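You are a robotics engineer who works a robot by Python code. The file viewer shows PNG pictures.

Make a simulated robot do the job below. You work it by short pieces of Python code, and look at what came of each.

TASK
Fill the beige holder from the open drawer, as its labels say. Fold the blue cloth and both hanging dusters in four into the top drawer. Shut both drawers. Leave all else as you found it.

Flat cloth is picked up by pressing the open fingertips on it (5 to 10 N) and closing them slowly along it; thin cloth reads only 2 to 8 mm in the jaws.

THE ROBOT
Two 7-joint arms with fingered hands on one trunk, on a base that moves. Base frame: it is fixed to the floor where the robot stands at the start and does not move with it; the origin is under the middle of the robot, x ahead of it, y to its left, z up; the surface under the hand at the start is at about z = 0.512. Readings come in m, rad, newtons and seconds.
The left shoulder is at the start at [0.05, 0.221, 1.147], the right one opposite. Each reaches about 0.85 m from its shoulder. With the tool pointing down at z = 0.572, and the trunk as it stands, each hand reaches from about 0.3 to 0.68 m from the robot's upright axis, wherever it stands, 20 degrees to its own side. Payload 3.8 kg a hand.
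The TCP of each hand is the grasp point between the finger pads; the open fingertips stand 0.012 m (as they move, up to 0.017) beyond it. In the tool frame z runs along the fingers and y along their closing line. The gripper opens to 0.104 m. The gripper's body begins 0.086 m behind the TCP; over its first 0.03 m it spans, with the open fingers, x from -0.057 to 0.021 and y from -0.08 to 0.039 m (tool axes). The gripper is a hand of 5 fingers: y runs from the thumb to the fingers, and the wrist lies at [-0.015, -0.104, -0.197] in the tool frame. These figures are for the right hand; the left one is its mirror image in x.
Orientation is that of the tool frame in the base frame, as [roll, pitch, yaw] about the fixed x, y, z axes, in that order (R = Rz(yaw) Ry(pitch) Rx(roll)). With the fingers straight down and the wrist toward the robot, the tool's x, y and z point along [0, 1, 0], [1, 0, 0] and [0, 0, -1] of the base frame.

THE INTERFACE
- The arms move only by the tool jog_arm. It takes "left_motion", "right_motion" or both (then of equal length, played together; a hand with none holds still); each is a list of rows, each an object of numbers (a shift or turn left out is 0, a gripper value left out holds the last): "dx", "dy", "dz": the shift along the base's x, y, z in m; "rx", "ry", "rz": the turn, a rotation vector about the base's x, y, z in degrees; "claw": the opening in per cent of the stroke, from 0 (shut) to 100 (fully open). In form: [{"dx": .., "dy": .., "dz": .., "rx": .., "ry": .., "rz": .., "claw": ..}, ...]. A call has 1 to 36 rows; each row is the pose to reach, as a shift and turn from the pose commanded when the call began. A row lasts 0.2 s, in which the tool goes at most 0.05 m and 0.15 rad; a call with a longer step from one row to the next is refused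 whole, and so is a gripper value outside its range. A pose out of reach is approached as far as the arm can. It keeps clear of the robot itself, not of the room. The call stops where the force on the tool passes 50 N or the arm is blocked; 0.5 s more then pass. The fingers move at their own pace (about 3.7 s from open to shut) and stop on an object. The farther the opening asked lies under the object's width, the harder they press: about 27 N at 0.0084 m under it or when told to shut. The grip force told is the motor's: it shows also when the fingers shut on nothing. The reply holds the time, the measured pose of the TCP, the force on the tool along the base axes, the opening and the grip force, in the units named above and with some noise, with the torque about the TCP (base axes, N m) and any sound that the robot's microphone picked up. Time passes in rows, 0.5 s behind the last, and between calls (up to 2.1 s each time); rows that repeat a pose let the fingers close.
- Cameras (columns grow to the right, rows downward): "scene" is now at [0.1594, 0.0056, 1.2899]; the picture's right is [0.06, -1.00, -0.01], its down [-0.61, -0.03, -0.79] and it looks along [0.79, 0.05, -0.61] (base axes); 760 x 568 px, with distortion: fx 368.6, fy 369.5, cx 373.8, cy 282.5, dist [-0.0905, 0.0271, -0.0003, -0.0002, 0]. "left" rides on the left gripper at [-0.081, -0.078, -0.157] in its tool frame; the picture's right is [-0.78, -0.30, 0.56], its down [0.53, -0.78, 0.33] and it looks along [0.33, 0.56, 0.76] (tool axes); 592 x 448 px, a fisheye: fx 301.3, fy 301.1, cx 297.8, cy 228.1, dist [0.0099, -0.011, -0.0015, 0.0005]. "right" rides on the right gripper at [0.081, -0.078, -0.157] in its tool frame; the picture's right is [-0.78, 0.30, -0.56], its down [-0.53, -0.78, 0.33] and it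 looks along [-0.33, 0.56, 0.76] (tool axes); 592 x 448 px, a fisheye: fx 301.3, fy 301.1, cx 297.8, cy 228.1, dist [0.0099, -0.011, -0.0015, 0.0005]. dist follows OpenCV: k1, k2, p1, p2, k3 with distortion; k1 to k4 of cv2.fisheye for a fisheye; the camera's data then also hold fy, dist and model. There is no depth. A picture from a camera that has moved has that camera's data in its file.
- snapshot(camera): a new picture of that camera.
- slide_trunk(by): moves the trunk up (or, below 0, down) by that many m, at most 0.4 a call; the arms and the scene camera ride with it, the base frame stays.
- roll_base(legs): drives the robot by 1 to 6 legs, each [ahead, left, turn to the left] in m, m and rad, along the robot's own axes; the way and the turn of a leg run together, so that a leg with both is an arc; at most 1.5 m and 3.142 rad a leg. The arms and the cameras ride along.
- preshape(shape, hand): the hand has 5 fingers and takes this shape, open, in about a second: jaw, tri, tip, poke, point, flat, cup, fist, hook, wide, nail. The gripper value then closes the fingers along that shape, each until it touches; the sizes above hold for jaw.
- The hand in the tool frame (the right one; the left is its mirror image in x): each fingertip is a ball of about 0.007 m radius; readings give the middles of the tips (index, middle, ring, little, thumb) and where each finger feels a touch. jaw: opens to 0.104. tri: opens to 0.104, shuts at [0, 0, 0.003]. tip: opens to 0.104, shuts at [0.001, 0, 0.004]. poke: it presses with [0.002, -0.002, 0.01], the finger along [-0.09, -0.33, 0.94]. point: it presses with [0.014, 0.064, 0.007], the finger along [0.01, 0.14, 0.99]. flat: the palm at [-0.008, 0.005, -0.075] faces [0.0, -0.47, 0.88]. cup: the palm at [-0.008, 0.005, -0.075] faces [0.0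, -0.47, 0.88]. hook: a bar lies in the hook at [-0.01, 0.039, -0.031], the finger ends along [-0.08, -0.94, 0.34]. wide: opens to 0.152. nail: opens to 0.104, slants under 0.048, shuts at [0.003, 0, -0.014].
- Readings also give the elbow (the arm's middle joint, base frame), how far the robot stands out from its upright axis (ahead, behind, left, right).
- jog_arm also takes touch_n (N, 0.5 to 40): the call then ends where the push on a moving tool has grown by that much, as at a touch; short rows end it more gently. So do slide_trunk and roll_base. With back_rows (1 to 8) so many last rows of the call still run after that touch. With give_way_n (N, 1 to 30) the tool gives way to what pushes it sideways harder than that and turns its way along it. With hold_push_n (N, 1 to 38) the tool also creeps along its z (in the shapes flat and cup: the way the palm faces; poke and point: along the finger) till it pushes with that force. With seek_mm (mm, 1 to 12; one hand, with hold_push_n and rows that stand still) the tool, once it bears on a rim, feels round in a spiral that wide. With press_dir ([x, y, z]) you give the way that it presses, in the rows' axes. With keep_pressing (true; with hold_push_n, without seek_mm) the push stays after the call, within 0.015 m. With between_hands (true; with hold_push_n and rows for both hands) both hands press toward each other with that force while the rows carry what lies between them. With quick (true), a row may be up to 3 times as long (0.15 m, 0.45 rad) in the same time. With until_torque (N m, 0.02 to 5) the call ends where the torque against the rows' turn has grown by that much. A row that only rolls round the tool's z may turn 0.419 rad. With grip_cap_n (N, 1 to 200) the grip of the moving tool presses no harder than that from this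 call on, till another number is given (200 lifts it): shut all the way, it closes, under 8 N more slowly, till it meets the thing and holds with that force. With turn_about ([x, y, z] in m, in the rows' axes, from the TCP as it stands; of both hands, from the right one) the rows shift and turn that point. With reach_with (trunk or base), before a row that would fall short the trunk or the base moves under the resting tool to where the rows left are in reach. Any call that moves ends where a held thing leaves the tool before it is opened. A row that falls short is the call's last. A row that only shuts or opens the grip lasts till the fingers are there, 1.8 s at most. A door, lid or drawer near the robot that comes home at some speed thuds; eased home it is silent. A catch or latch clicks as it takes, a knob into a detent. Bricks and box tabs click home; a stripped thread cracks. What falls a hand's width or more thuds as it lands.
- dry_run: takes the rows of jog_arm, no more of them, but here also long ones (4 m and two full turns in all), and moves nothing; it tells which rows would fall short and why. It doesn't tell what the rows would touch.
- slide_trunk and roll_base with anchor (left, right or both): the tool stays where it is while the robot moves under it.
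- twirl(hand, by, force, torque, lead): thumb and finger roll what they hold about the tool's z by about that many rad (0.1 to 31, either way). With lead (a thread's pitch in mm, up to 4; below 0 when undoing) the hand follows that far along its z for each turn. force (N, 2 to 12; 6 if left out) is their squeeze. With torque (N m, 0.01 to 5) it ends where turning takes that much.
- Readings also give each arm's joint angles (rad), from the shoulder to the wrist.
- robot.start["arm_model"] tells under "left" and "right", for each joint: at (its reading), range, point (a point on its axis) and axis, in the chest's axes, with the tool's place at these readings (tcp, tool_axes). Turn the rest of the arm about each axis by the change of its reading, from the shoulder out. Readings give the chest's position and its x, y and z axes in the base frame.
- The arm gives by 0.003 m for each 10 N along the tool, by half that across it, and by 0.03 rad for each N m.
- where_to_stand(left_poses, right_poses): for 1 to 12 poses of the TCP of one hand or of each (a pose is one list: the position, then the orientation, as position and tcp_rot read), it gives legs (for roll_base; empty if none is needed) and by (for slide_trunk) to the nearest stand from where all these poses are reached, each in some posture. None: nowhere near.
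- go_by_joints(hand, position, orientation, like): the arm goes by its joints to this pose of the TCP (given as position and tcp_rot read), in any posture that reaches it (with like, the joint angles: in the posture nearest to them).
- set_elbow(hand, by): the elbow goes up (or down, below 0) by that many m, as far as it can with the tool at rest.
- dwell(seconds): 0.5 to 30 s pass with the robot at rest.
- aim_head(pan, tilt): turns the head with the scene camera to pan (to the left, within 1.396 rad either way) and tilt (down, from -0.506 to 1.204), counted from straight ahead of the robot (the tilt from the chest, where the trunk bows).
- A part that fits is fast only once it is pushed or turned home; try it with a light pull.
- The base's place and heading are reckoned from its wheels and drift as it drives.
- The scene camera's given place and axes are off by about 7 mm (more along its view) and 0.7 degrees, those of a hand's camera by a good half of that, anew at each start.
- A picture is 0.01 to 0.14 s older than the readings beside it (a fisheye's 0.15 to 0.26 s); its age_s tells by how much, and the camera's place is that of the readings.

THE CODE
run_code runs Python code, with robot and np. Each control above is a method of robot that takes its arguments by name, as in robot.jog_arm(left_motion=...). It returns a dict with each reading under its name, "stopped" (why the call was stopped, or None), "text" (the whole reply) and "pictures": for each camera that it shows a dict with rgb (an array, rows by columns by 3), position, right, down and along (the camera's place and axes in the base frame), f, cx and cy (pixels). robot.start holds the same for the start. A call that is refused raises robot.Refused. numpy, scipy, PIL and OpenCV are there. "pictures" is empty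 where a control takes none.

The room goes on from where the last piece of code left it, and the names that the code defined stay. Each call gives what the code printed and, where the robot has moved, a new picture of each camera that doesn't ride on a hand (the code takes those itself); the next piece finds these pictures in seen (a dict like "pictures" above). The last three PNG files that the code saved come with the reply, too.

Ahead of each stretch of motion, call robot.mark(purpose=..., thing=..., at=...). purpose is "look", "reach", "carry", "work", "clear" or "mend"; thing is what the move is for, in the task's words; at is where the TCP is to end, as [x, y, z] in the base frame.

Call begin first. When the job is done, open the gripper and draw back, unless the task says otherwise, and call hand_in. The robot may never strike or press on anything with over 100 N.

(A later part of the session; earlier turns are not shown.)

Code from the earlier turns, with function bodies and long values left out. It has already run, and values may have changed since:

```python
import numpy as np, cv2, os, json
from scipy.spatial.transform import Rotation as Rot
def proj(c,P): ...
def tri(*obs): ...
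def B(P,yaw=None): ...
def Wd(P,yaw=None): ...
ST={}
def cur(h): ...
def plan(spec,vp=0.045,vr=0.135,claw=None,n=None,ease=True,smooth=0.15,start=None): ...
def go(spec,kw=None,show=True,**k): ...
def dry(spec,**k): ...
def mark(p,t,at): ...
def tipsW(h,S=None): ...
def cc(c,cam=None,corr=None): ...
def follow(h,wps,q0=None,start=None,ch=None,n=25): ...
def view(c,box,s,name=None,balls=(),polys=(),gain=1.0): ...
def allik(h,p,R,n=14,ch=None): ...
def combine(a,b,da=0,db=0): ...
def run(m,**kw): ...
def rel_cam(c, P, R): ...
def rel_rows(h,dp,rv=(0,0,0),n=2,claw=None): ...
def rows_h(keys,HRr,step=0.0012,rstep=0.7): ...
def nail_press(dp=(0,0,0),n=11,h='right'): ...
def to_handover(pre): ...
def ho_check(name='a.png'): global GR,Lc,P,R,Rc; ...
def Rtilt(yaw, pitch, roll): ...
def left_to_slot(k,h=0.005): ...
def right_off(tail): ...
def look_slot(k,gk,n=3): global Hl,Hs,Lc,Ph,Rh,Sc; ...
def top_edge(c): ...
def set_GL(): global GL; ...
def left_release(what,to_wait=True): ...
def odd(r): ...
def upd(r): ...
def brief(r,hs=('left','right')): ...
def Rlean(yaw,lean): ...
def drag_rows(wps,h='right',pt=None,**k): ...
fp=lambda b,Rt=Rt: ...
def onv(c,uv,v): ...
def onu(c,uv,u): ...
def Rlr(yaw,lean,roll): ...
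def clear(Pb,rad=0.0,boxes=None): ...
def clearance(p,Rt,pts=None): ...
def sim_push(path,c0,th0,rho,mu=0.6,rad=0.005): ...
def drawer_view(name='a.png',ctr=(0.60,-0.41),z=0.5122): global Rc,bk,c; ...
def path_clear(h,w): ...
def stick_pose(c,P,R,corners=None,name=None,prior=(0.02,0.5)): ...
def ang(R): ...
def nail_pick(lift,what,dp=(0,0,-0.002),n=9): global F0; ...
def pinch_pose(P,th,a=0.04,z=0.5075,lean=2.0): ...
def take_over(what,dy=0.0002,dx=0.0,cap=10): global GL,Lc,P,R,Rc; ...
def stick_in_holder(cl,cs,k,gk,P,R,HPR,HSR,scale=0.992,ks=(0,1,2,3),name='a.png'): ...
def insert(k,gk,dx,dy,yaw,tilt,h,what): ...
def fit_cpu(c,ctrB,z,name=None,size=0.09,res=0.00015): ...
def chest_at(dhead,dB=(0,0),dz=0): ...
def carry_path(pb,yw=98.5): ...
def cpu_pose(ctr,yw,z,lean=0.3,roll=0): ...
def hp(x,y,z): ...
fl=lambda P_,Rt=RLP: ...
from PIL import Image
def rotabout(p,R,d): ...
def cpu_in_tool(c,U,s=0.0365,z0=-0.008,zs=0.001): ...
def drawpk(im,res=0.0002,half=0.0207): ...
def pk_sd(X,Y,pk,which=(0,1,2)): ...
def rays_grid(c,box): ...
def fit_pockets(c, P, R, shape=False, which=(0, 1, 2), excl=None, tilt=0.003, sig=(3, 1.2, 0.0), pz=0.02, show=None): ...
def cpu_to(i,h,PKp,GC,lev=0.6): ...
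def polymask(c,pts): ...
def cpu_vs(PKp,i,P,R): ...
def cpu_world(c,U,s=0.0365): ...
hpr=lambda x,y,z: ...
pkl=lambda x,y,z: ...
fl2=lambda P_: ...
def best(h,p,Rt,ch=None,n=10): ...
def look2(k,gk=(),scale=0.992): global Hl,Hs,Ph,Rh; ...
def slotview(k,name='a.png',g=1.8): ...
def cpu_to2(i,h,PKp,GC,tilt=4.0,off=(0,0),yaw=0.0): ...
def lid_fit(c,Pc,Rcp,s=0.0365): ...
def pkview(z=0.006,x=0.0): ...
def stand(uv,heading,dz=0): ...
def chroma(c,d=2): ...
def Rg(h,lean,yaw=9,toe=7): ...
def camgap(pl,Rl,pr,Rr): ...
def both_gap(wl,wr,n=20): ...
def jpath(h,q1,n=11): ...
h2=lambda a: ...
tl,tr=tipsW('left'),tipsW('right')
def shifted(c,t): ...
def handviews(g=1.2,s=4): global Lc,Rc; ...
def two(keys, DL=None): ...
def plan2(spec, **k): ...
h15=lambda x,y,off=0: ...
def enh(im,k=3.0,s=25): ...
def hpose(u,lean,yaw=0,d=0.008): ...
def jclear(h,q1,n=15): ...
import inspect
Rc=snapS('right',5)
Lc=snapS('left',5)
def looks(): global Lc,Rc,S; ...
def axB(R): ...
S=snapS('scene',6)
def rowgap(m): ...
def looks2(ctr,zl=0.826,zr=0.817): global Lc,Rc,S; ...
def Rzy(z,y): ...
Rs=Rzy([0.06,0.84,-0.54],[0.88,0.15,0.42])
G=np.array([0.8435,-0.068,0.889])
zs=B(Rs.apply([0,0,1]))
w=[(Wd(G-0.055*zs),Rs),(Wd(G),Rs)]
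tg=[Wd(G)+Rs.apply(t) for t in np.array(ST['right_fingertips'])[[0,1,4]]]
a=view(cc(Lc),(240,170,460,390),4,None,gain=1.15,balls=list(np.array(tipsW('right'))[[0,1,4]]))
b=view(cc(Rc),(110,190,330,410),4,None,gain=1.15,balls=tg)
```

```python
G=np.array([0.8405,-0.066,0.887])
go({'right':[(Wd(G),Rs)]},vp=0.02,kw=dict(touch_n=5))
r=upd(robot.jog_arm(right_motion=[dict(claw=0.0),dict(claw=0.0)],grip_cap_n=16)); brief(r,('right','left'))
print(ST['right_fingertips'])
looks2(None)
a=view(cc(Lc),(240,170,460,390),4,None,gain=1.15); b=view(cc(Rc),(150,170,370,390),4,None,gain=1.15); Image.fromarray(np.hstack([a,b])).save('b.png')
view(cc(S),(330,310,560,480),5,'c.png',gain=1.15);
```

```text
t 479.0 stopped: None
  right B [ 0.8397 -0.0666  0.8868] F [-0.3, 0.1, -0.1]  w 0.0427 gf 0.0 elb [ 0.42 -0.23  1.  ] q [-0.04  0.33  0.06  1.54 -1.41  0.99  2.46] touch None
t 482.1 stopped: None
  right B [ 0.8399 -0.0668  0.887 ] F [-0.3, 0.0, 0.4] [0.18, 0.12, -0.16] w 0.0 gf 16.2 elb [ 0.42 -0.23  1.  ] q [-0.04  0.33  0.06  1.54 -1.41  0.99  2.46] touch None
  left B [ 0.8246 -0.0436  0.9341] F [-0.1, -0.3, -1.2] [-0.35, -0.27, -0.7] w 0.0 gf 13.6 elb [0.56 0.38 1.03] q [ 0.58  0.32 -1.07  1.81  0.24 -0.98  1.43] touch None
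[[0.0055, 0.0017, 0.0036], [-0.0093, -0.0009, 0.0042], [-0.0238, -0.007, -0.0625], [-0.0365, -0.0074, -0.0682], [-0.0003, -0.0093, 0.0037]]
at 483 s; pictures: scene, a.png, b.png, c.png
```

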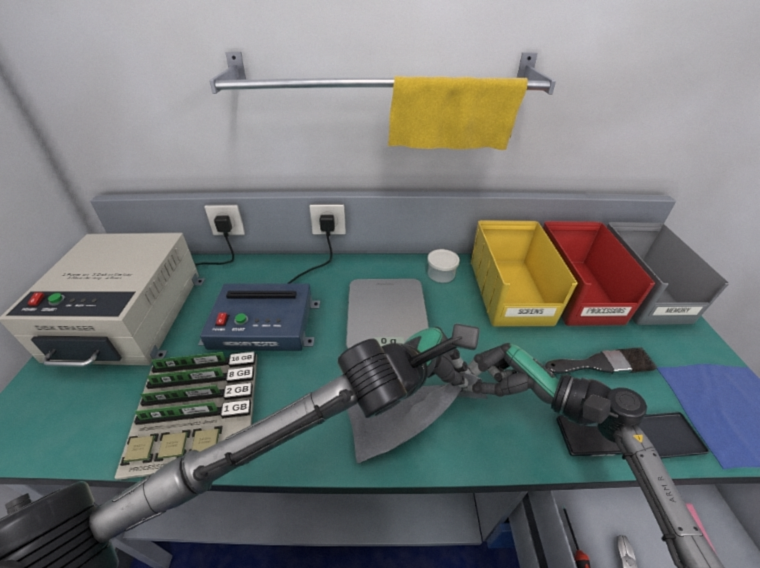

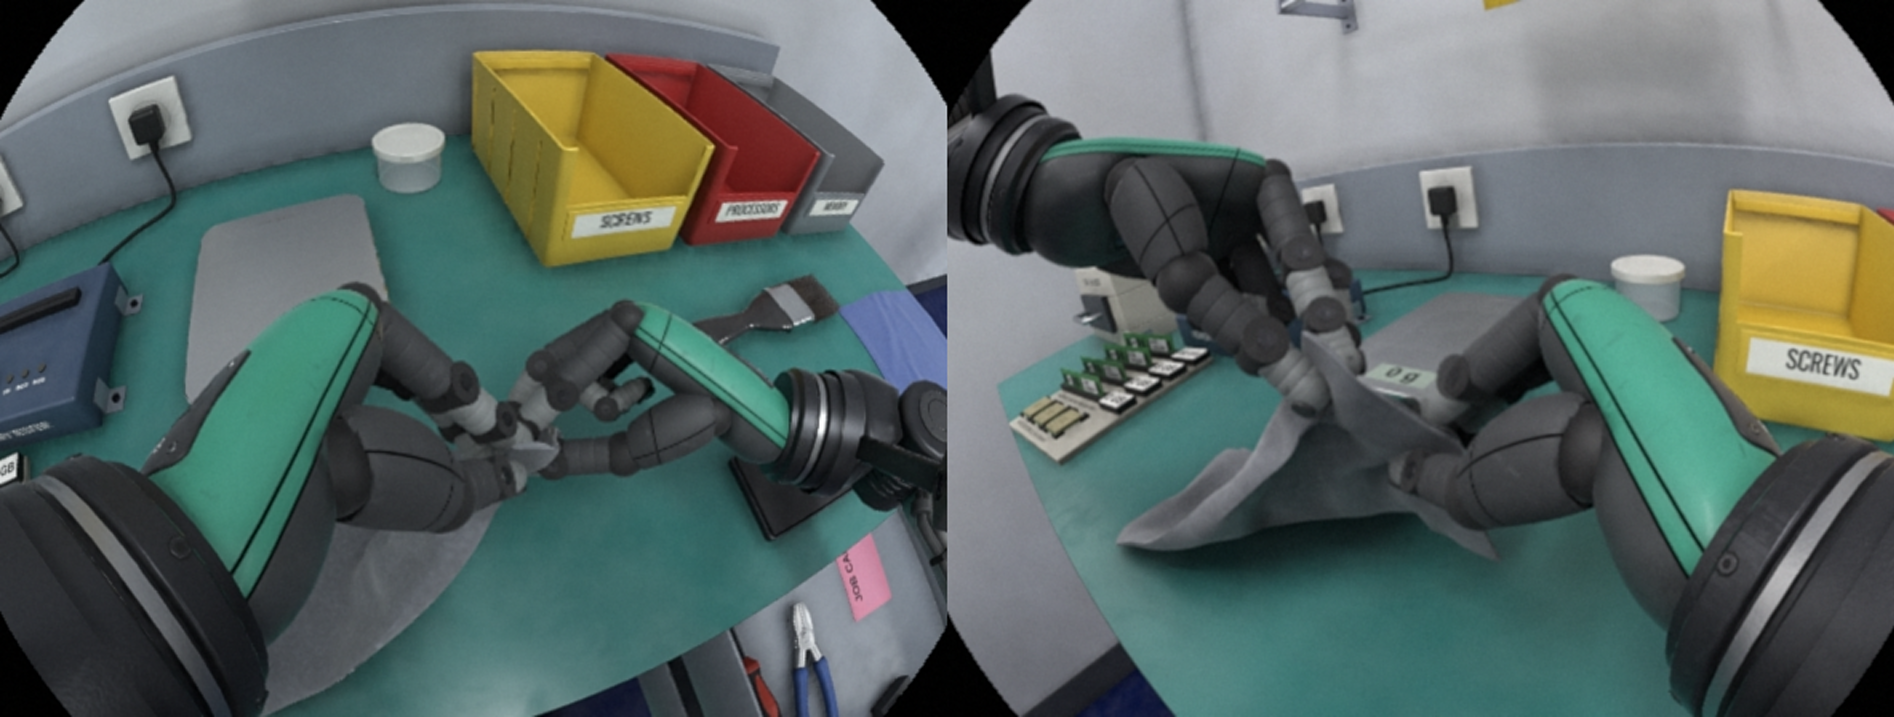

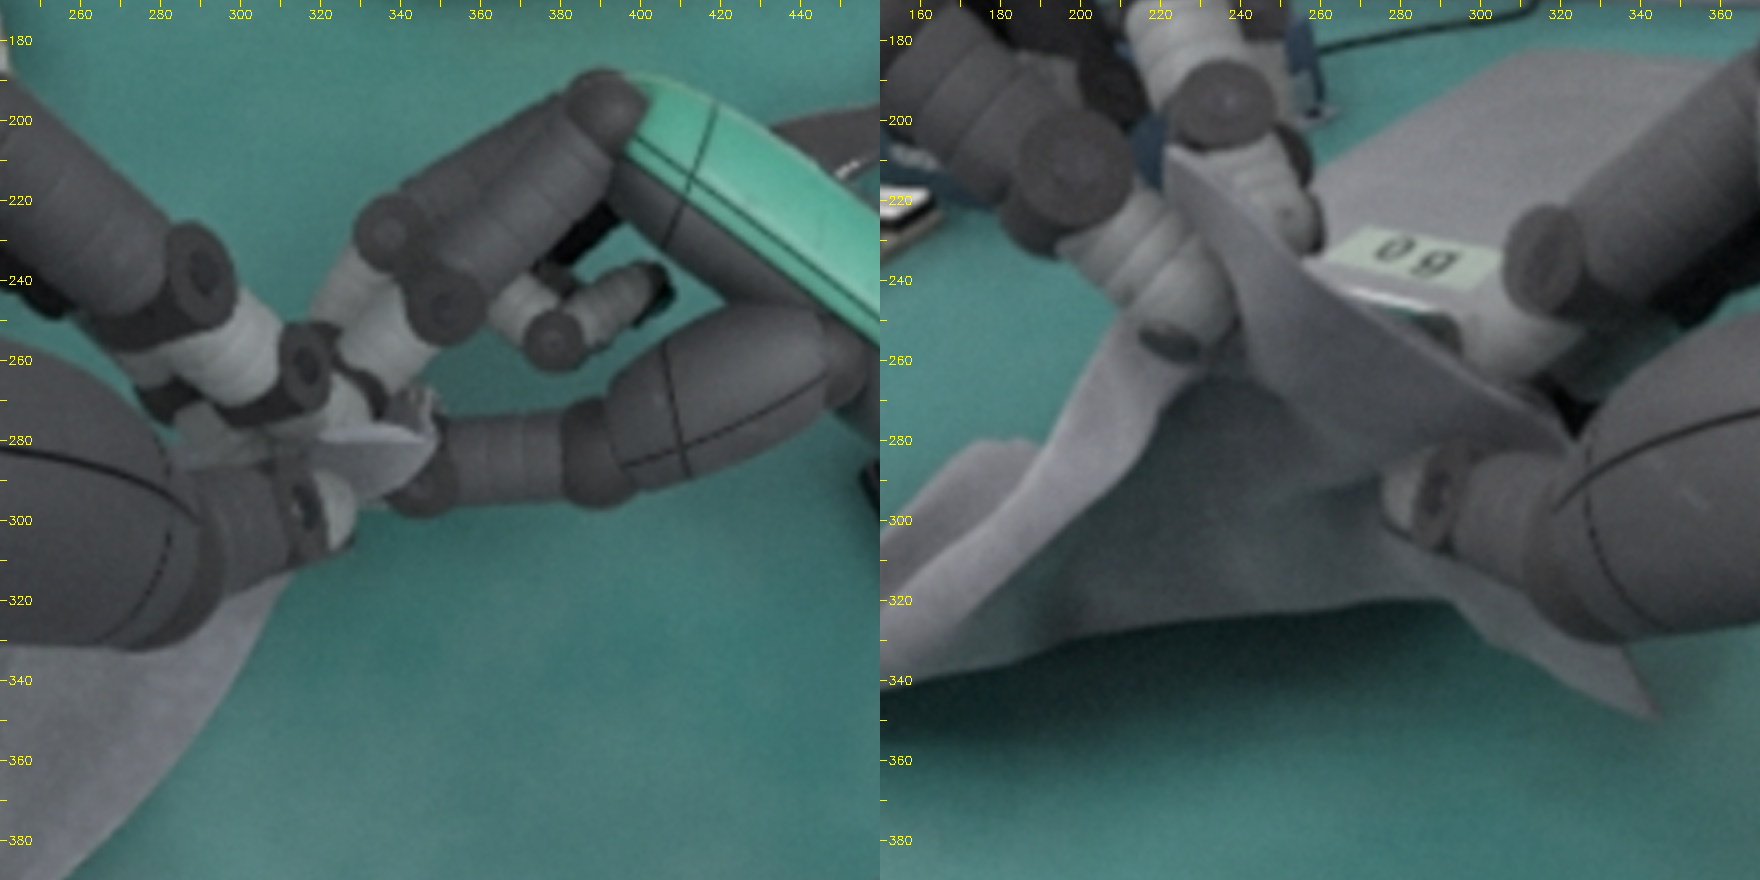

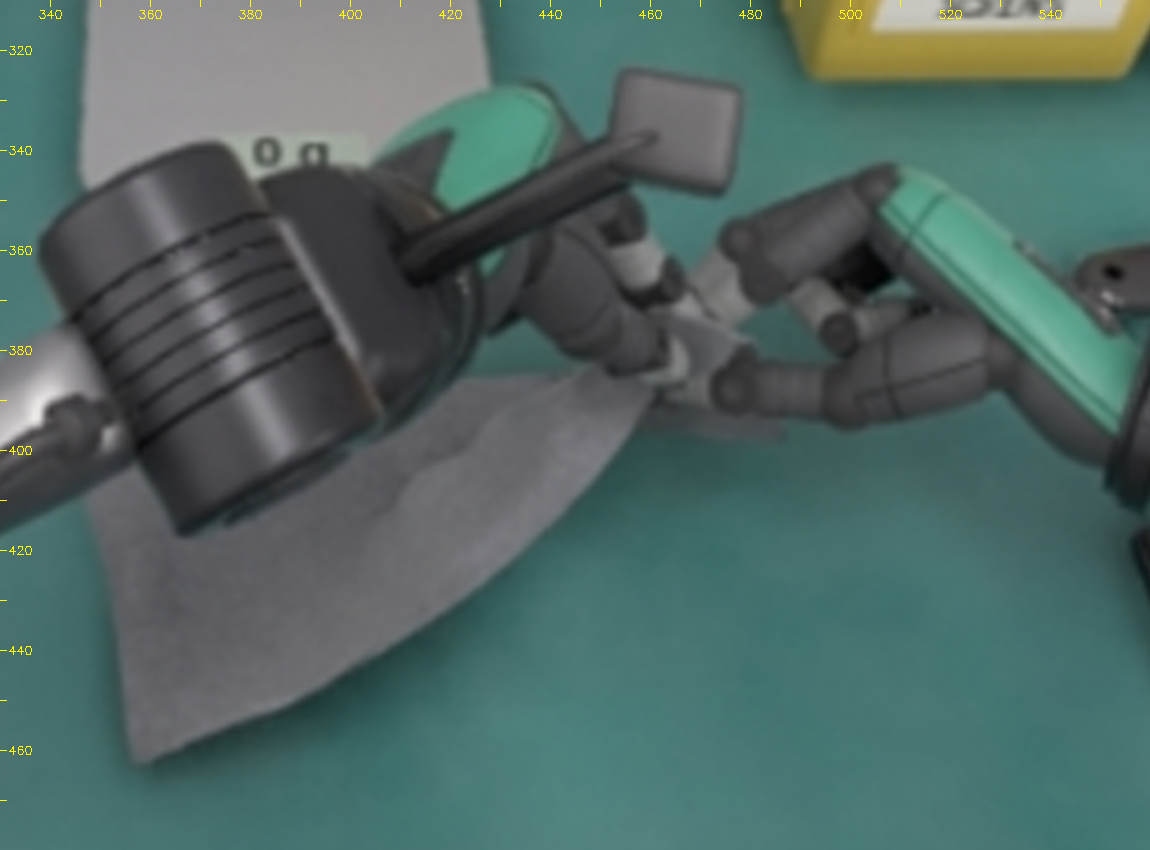

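```python
mark('clear','grey duster',Wd([0.83,0.22,1.06]))
r=upd(robot.jog_arm(left_motion=[dict(claw=22.0)])); brief(r,('left',))
pl,Rl=cur('left'); zl=B(Rl.apply([0,0,1]))
wl=[(Wd(B(pl)-0.05*zl),Rl),(Wd([0.83,0.20,1.08]),Rlr(-5,25,10))]
wr=[(Wd([0.83,-0.03,0.95]),Rlr(3,12,-35)),(Wd([0.81,-0.05,1.07]),Rlr(0,5,-8))]
m=combine(plan({'left':wl},vp=0.04),plan({'right':wr},vp=0.025),db=5)
print(robot.dry_run(**m)['text'].split('\n')[0],rowgap(m))
mark('carry','grey duster',Wd([0.66,-0.52,0.68]))
run(m)
looks2(None)
view(cc(S),(370,200,600,480),4,'c.png',gain=1.15);
```

```text
t 484.6 stopped: None
  left B [ 0.8244 -0.0436  0.9345] F [-0.3, -0.5, -0.7] [-0.35, -0.47, -0.71] w 0.0238 gf 0.1 elb [0.56 0.38 1.03] q [ 0.58  0.32 -1.07  1.82  0.24 -0.98  1.43] touch None
every row is in reach [0.116, 0.151, 0.183, 0.215, 0.247, 0.266, 0.254, 0.228, 0.198, 0.171, 0.151, 0.134, 0.121, 0.113, 0.11]
t 490.5 stopped: None
  left B [0.8297 0.1996 1.0798] F [-0.1, -0.4, 0.0]  w 0.0237 gf 0.1 elb [0.51 0.55 1.15] q [ 0.66  1.06 -0.86  2.46  0.27 -1.15  1.23] touch None
  right B [ 0.8102 -0.0492  1.0695] F [0.6, 0.1, -1.1]  w 0.0 gf 15.8 elb [ 0.54 -0.38  1.2 ] q [ 1.    1.1  -1.01  2.38  0.75 -1.37  1.24] touch None
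at 493 s; pictures: scene, a.png, c.png
```

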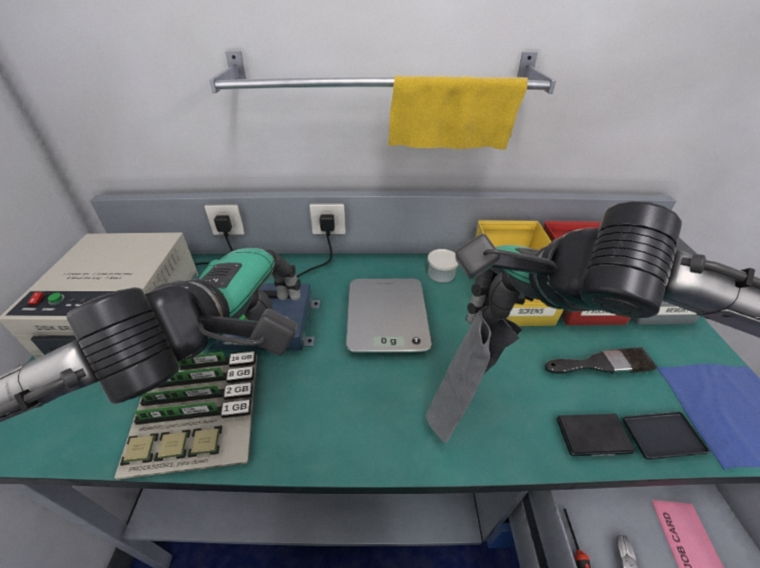

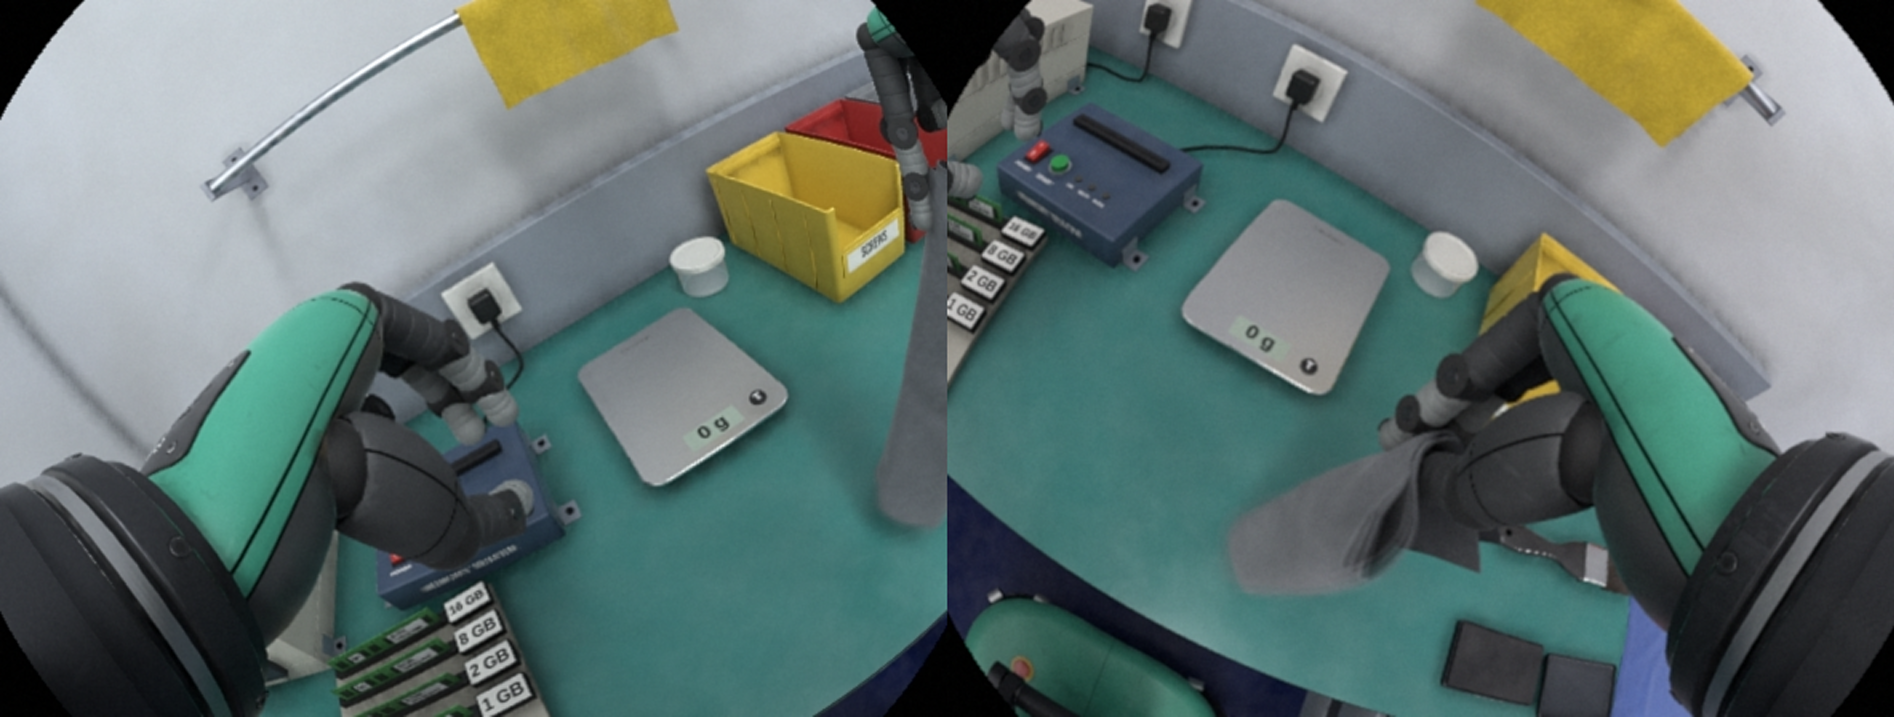

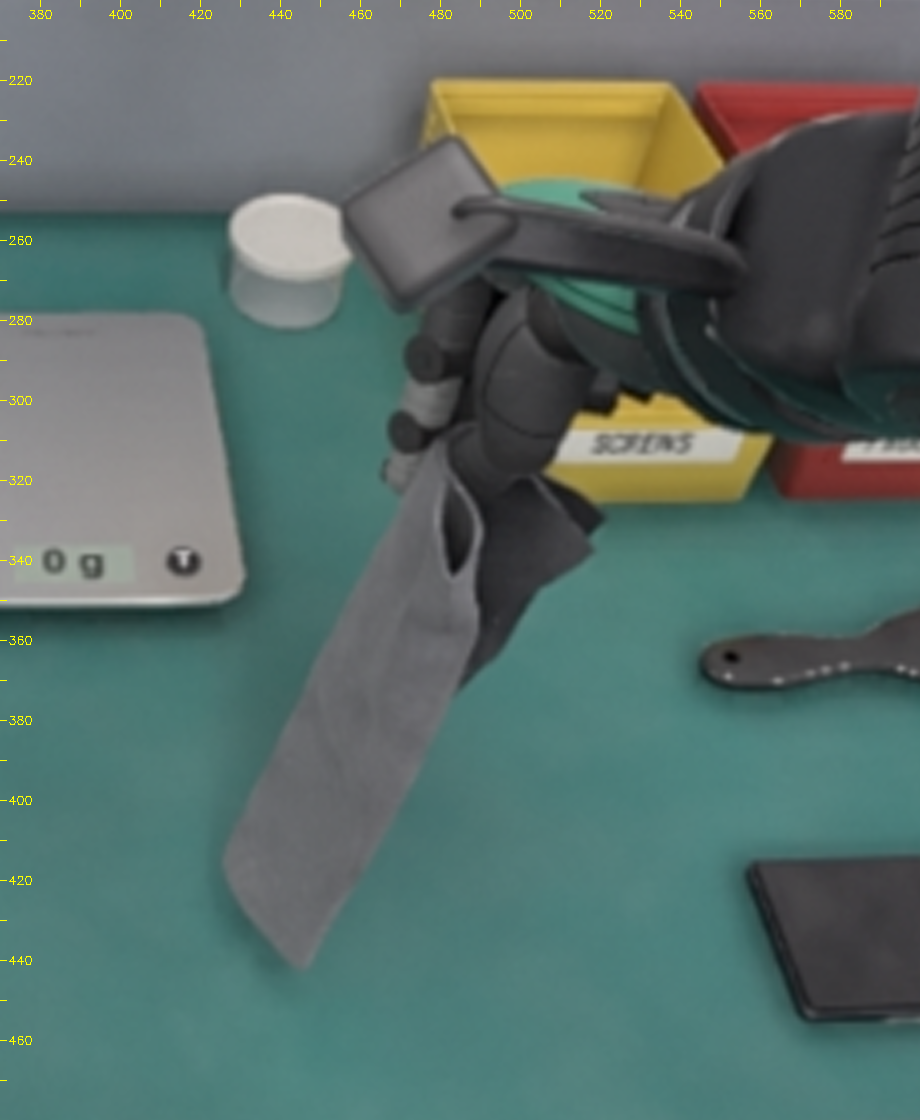

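```python
looks2(None)
a=view(cc(S),(390,260,560,480),5,None,gain=1.2); b=view(cc(Rc),(150,220,370,440),5,None,gain=1.3); Image.fromarray(np.hstack([a,b])).save('c.png')
print(ST['right_fingertips'])
```

```text
[[0.0121, 0.0005, 0.0038], [-0.0097, -0.0012, 0.0036], [-0.0259, -0.0041, -0.0669], [-0.0367, -0.0051, -0.0712], [0.0009, -0.0091, 0.0044]]
at 493 s; pictures: a.png, c.png
```

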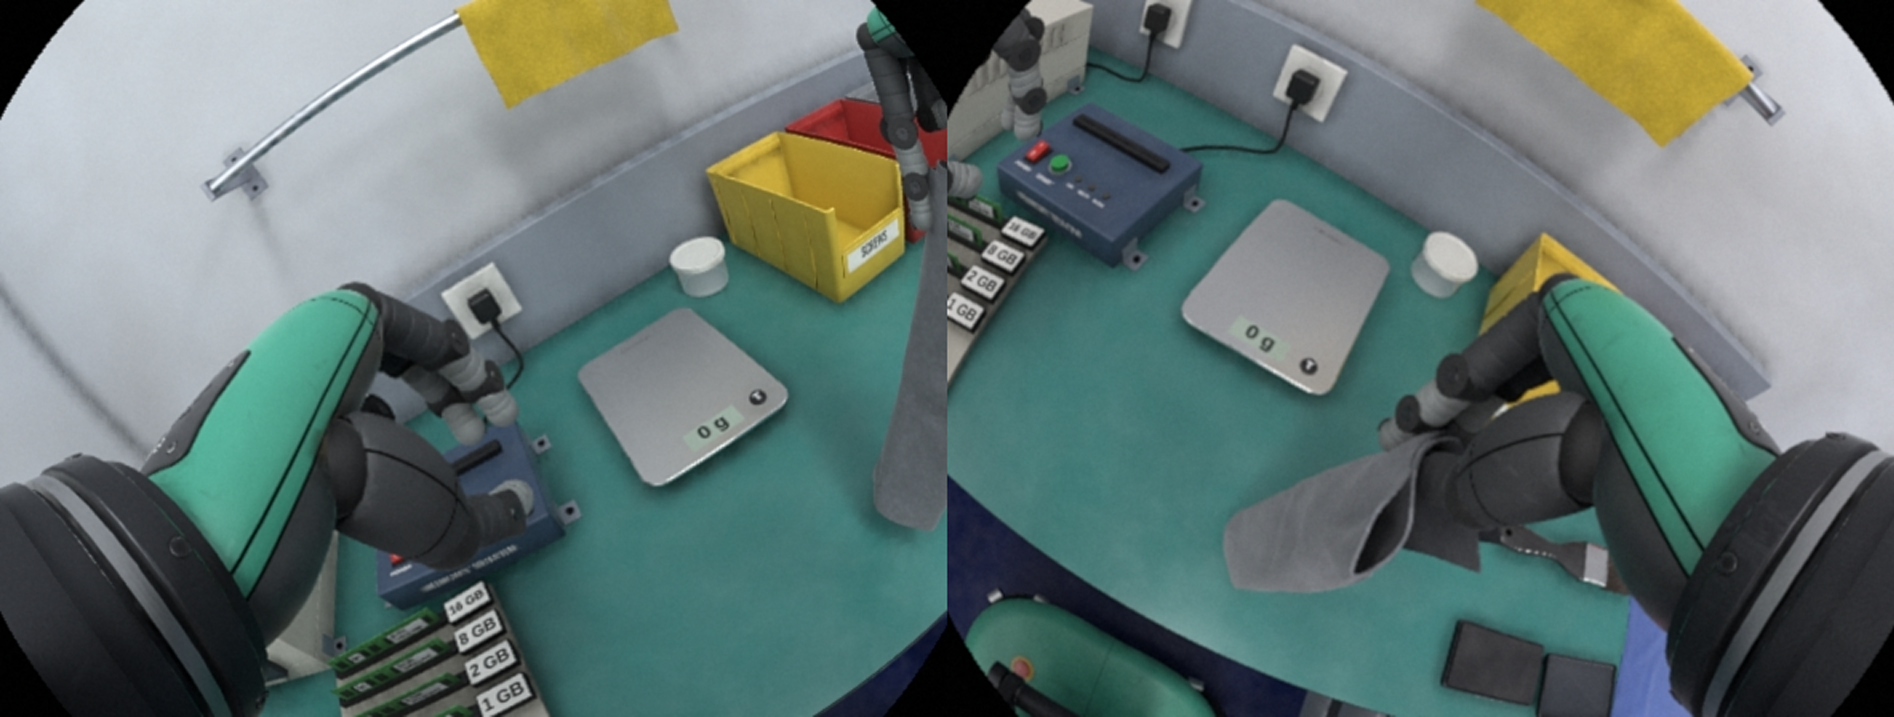

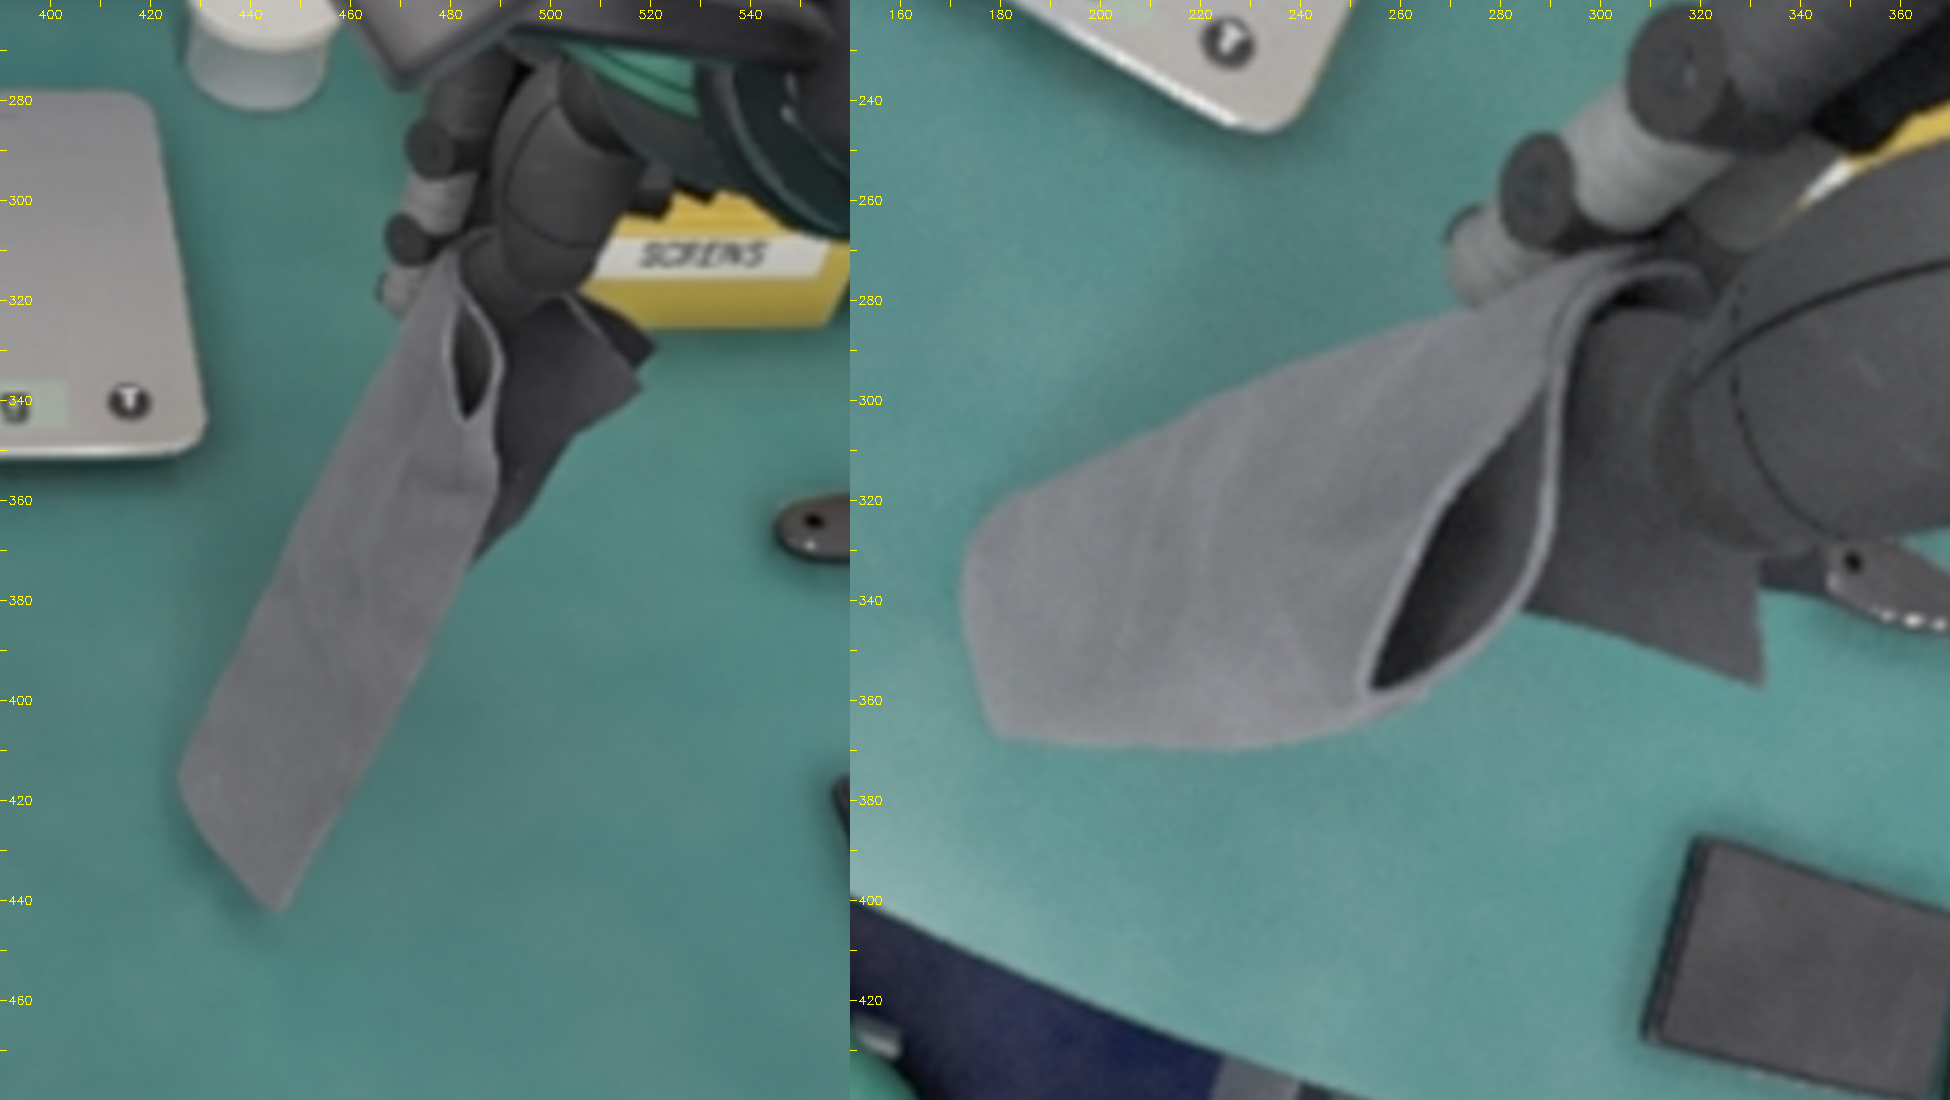

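```python
for nm,a,b in [('fold bottom',(446,442),(179,367)),('apex bottom',(426,416),(172,332)),('fold top',(483,344),(253,360)),('free top1',(518,337),(333,357))]:
    P,e=tri((S,a),(Rc,b)); print(nm,B(P),e,proj(Lc,P))
print(B(S['position']),B(Rc['position']),B(Lc['position']))
view(cc(Lc),(500,60,592,350),4,'c.png',gain=1.4);
```

```text
fold bottom [ 0.7564 -0.0231  0.8518] [0.0007, 0.0007] [582.9554 334.037 ]
apex bottom [0.7892 0.0046 0.8719] [0.0018, 0.0018] [553.565  321.9824]
fold top [ 0.7473 -0.0294  1.1007] [0.0003, 0.0003] [642.0477 129.9908]
free top1 [ 0.7686 -0.0775  1.0868] [0.0, 0.0] [637.1205 113.6558]
[0.493  0.088  1.4088] [0.718  0.0097 1.2288] [0.684  0.1585 1.2006]
at 493 s; pictures: c.png
```

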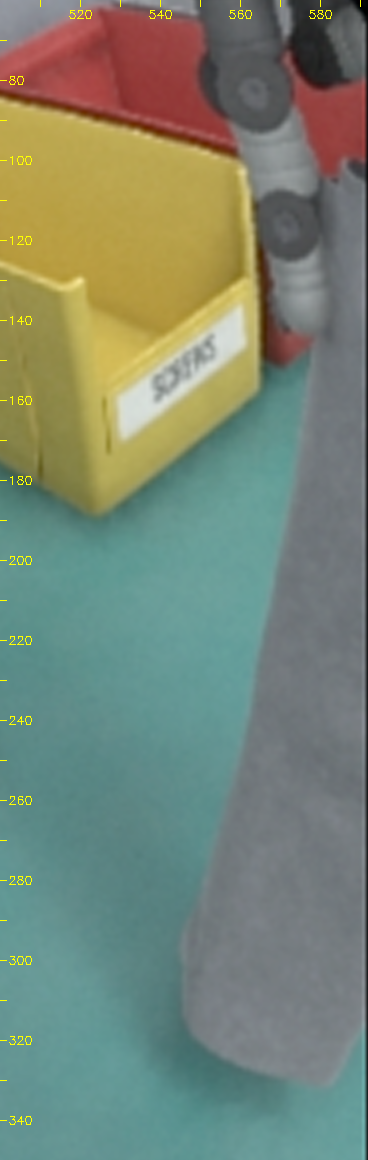

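```python
wa=[(Wd([0.71,-0.17,1.08]),Rlr(5,0,0)),(Wd([0.63,-0.40,1.0]),Rlr(15,0,0)),(Wd([0.63,-0.42,0.90]),Rlr(20,0,0))]
wb=[(Wd([0.63,-0.45,0.85]),Rlr(35,0,0)),(Wd([0.63,-0.51,0.805]),Rlr(70,0,0)),(Wd([0.63,-0.56,0.765]),Rlr(90,-5,0)),(Wd([0.63,-0.53,0.735]),Rlr(90,-15,0)),(Wd([0.63,-0.495,0.69]),Rlr(90,-25,0))]
print(robot.dry_run(**plan({'right':wa},vp=0.04))['text'].split('\n')[0])
print(robot.dry_run(**plan({'right':wa+wb},vp=0.05,vr=0.14))['text'].split('\n')[0])
for k in range(1,9):
    f=follow('right',(wa+wb)[:k]); print(f[0].round(2),round(f[1],4),clearance(*(wa+wb)[k-1],f[4]))
```

```text
right hand would fall short: row 3, 4, 5, 6, 7, 8, 9, 10, 11, 12, 13 (row 3: joint 4 at its end (1 is at the shoulder); short by 0.032 m and 0.035 rad; another posture of the arm reaches the last pose; with reach_with the robot looks for a place from which the rows are in reach)
right hand would fall short: row 2, 3, 4, 5, 6, 7, 8, 9, 10, 19, 20 (row 2: joint 4 at its end (1 is at the shoulder); short by 0.013 m and 0.017 rad; another posture of the arm reaches the last pose; with reach_with the robot looks for a place from which the rows are in reach)
[ 0.59  1.76 -0.54  2.46  1.31 -1.02  0.82] 0.0446 [0.295 0.41  0.373 0.426]
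[ 1.1   2.31 -1.58  2.18  2.15 -0.51 -0.8 ] 0.0429 [0.224 0.369 0.315 0.371]
[ 1.29  2.1  -1.94  1.94  2.24 -0.44 -1.12] 0.0429 [0.124 0.274 0.224 0.28 ]
[ 1.58  1.95 -2.23  1.61  2.43 -0.67 -1.59] 0.043 [0.073 0.225 0.175 0.229]
[ 1.59  1.53 -2.52  1.09  2.81 -1.08 -2.33] 0.0429 [0.028 0.191 0.116 0.18 ]
[ 0.65  0.96 -0.81  0.08  1.87 -1.57 -2.72] 0.0418 [0.012 0.165 0.074 0.128]
[ 0.69  0.89 -1.8   0.08  2.75 -1.36 -2.7 ] 0.0435 [0.012 0.141 0.054 0.088]
[ 0.65  0.77 -1.84  0.08  2.72 -1.13 -2.61] 0.0441 [0.012 0.124 0.024 0.032]
at 493 s; pictures: scene
```

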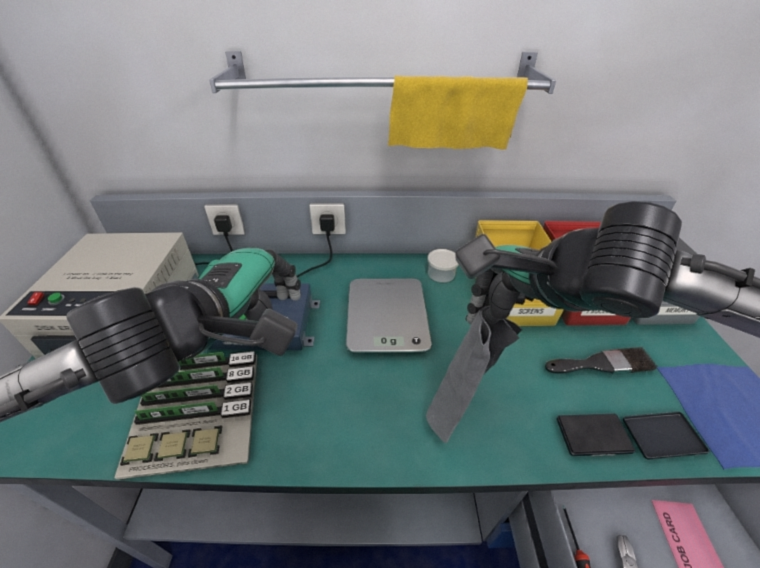

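```python
wa=[(Wd([0.78,-0.17,1.085]),Rlr(20,-5,0)),(Wd([0.69,-0.34,1.085]),Rlr(25,-8,0)),(Wd([0.63,-0.42,1.02]),Rlr(20,-10,0))]
print(robot.dry_run(**plan({'right':wa},vp=0.035))['text'].split('\n')[0])
f=follow('right',wa); print(f[0].round(2),f[1],f[4][3])
ch=chest_at(0,(0,0),-0.12)
wb=[(Wd([0.63,-0.45,0.85]),Rlr(35,-10,0)),(Wd([0.63,-0.51,0.805]),Rlr(70,-15,0)),(Wd([0.63,-0.555,0.765]),Rlr(88,-20,0)),(Wd([0.63,-0.53,0.735]),Rlr(90,-22,0)),(Wd([0.63,-0.495,0.69]),Rlr(90,-25,0))]
st=(wa[-1][0]+np.array([0,0,-0.12]),wa[-1][1])
for k in range(1,6):
    g=follow('right',wb[:k],q0=f[0],start=st,ch=ch); print(g[0].round(2),round(g[1],4),clearance(*wb[k-1],g[4]),g[4][3].round(2))
```

```text
every row is in reach
[ 1.12  2.23 -1.45  2.08  2.01 -0.8  -0.67] 2.591439975998522e-05 [ 0.2714 -0.3825  1.3475]
[ 1.2   2.09 -1.61  1.87  2.12 -0.87 -1.1 ] 0.0001 [0.066 0.247 0.172 0.228] [ 0.3 -0.4  1.2]
[ 1.24  1.83 -1.69  1.48  2.14 -1.16 -1.79] 0.0002 [0.017 0.212 0.121 0.173] [ 0.36 -0.42  1.16]
[ 1.21  1.67 -1.76  1.25  2.1  -1.18 -2.15] 0.0 [0.01  0.175 0.082 0.133] [ 0.4  -0.43  1.15]
[ 1.18  1.67 -1.8   1.36  2.06 -1.06 -2.1 ] 0.0002 [0.012 0.149 0.056 0.106] [ 0.41 -0.43  1.14]
[ 1.12  1.62 -1.86  1.46  1.98 -0.87 -1.97] 0.0 [0.012 0.124 0.024 0.066] [ 0.42 -0.43  1.14]
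at 493 s; pictures: scene
```

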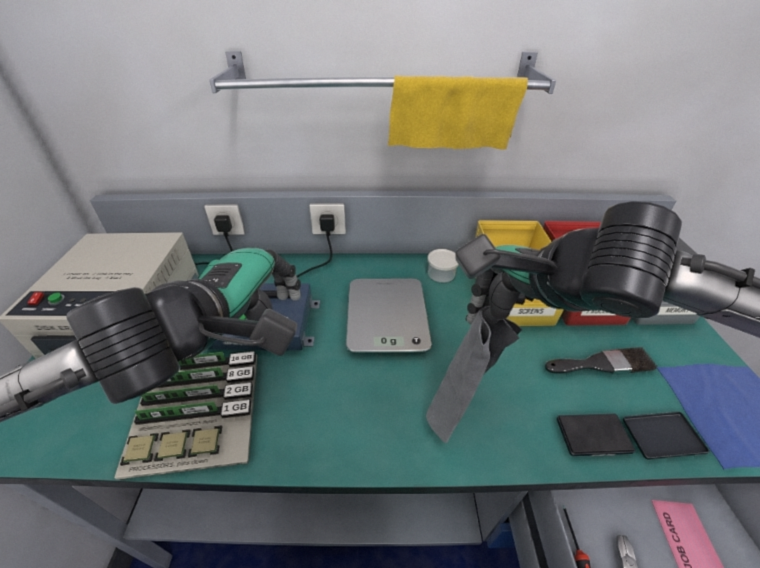

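```python
mark('carry','grey duster',Wd([0.63,-0.495,0.69]))
go({'right':wa},vp=0.035)
r=upd(robot.slide_trunk(by=-0.11)); brief(r,('left','right'))
r=upd(robot.aim_head(pan=-1.1,tilt=0.85))
print(ST['chest position'],ST['chest axes'])
looks2(None)
Image.fromarray(cv2.resize(cc(S)['rgb'],None,fx=2,fy=2,interpolation=cv2.INTER_CUBIC)).save('c.png')
```

```text
t 496.1 stopped: None
  right B [ 0.6303 -0.4212  1.0198] F [0.7, 0.1, -0.8]  w 0.0 gf 15.6 elb [ 0.27 -0.38  1.35] q [ 1.13  2.23 -1.44  2.08  2.01 -0.81 -0.66] touch None
t 498.2 stopped: None
  left B [0.834  0.1997 0.9484] F [-0.4, -0.1, -0.2]  w 0.0237 gf 0.1 elb [0.51 0.53 0.99] q [ 0.44  0.94 -0.6   2.51  0.24 -1.21  1.07] touch None
  right B [ 0.6303 -0.4204  0.9105] F [0.2, -0.2, -1.2]  w 0.0 gf 15.5 elb [ 0.28 -0.37  1.25] q [ 1.2   2.33 -1.46  2.13  2.07 -0.8  -0.74] touch None
[0.3697, 0.1603, 1.1617] [[0.9728, 0.1914, -0.1305], [-0.193, 0.9812, 0.0001], [0.128, 0.0251, 0.9915]]
at 500 s; pictures: scene, a.png, c.png
```

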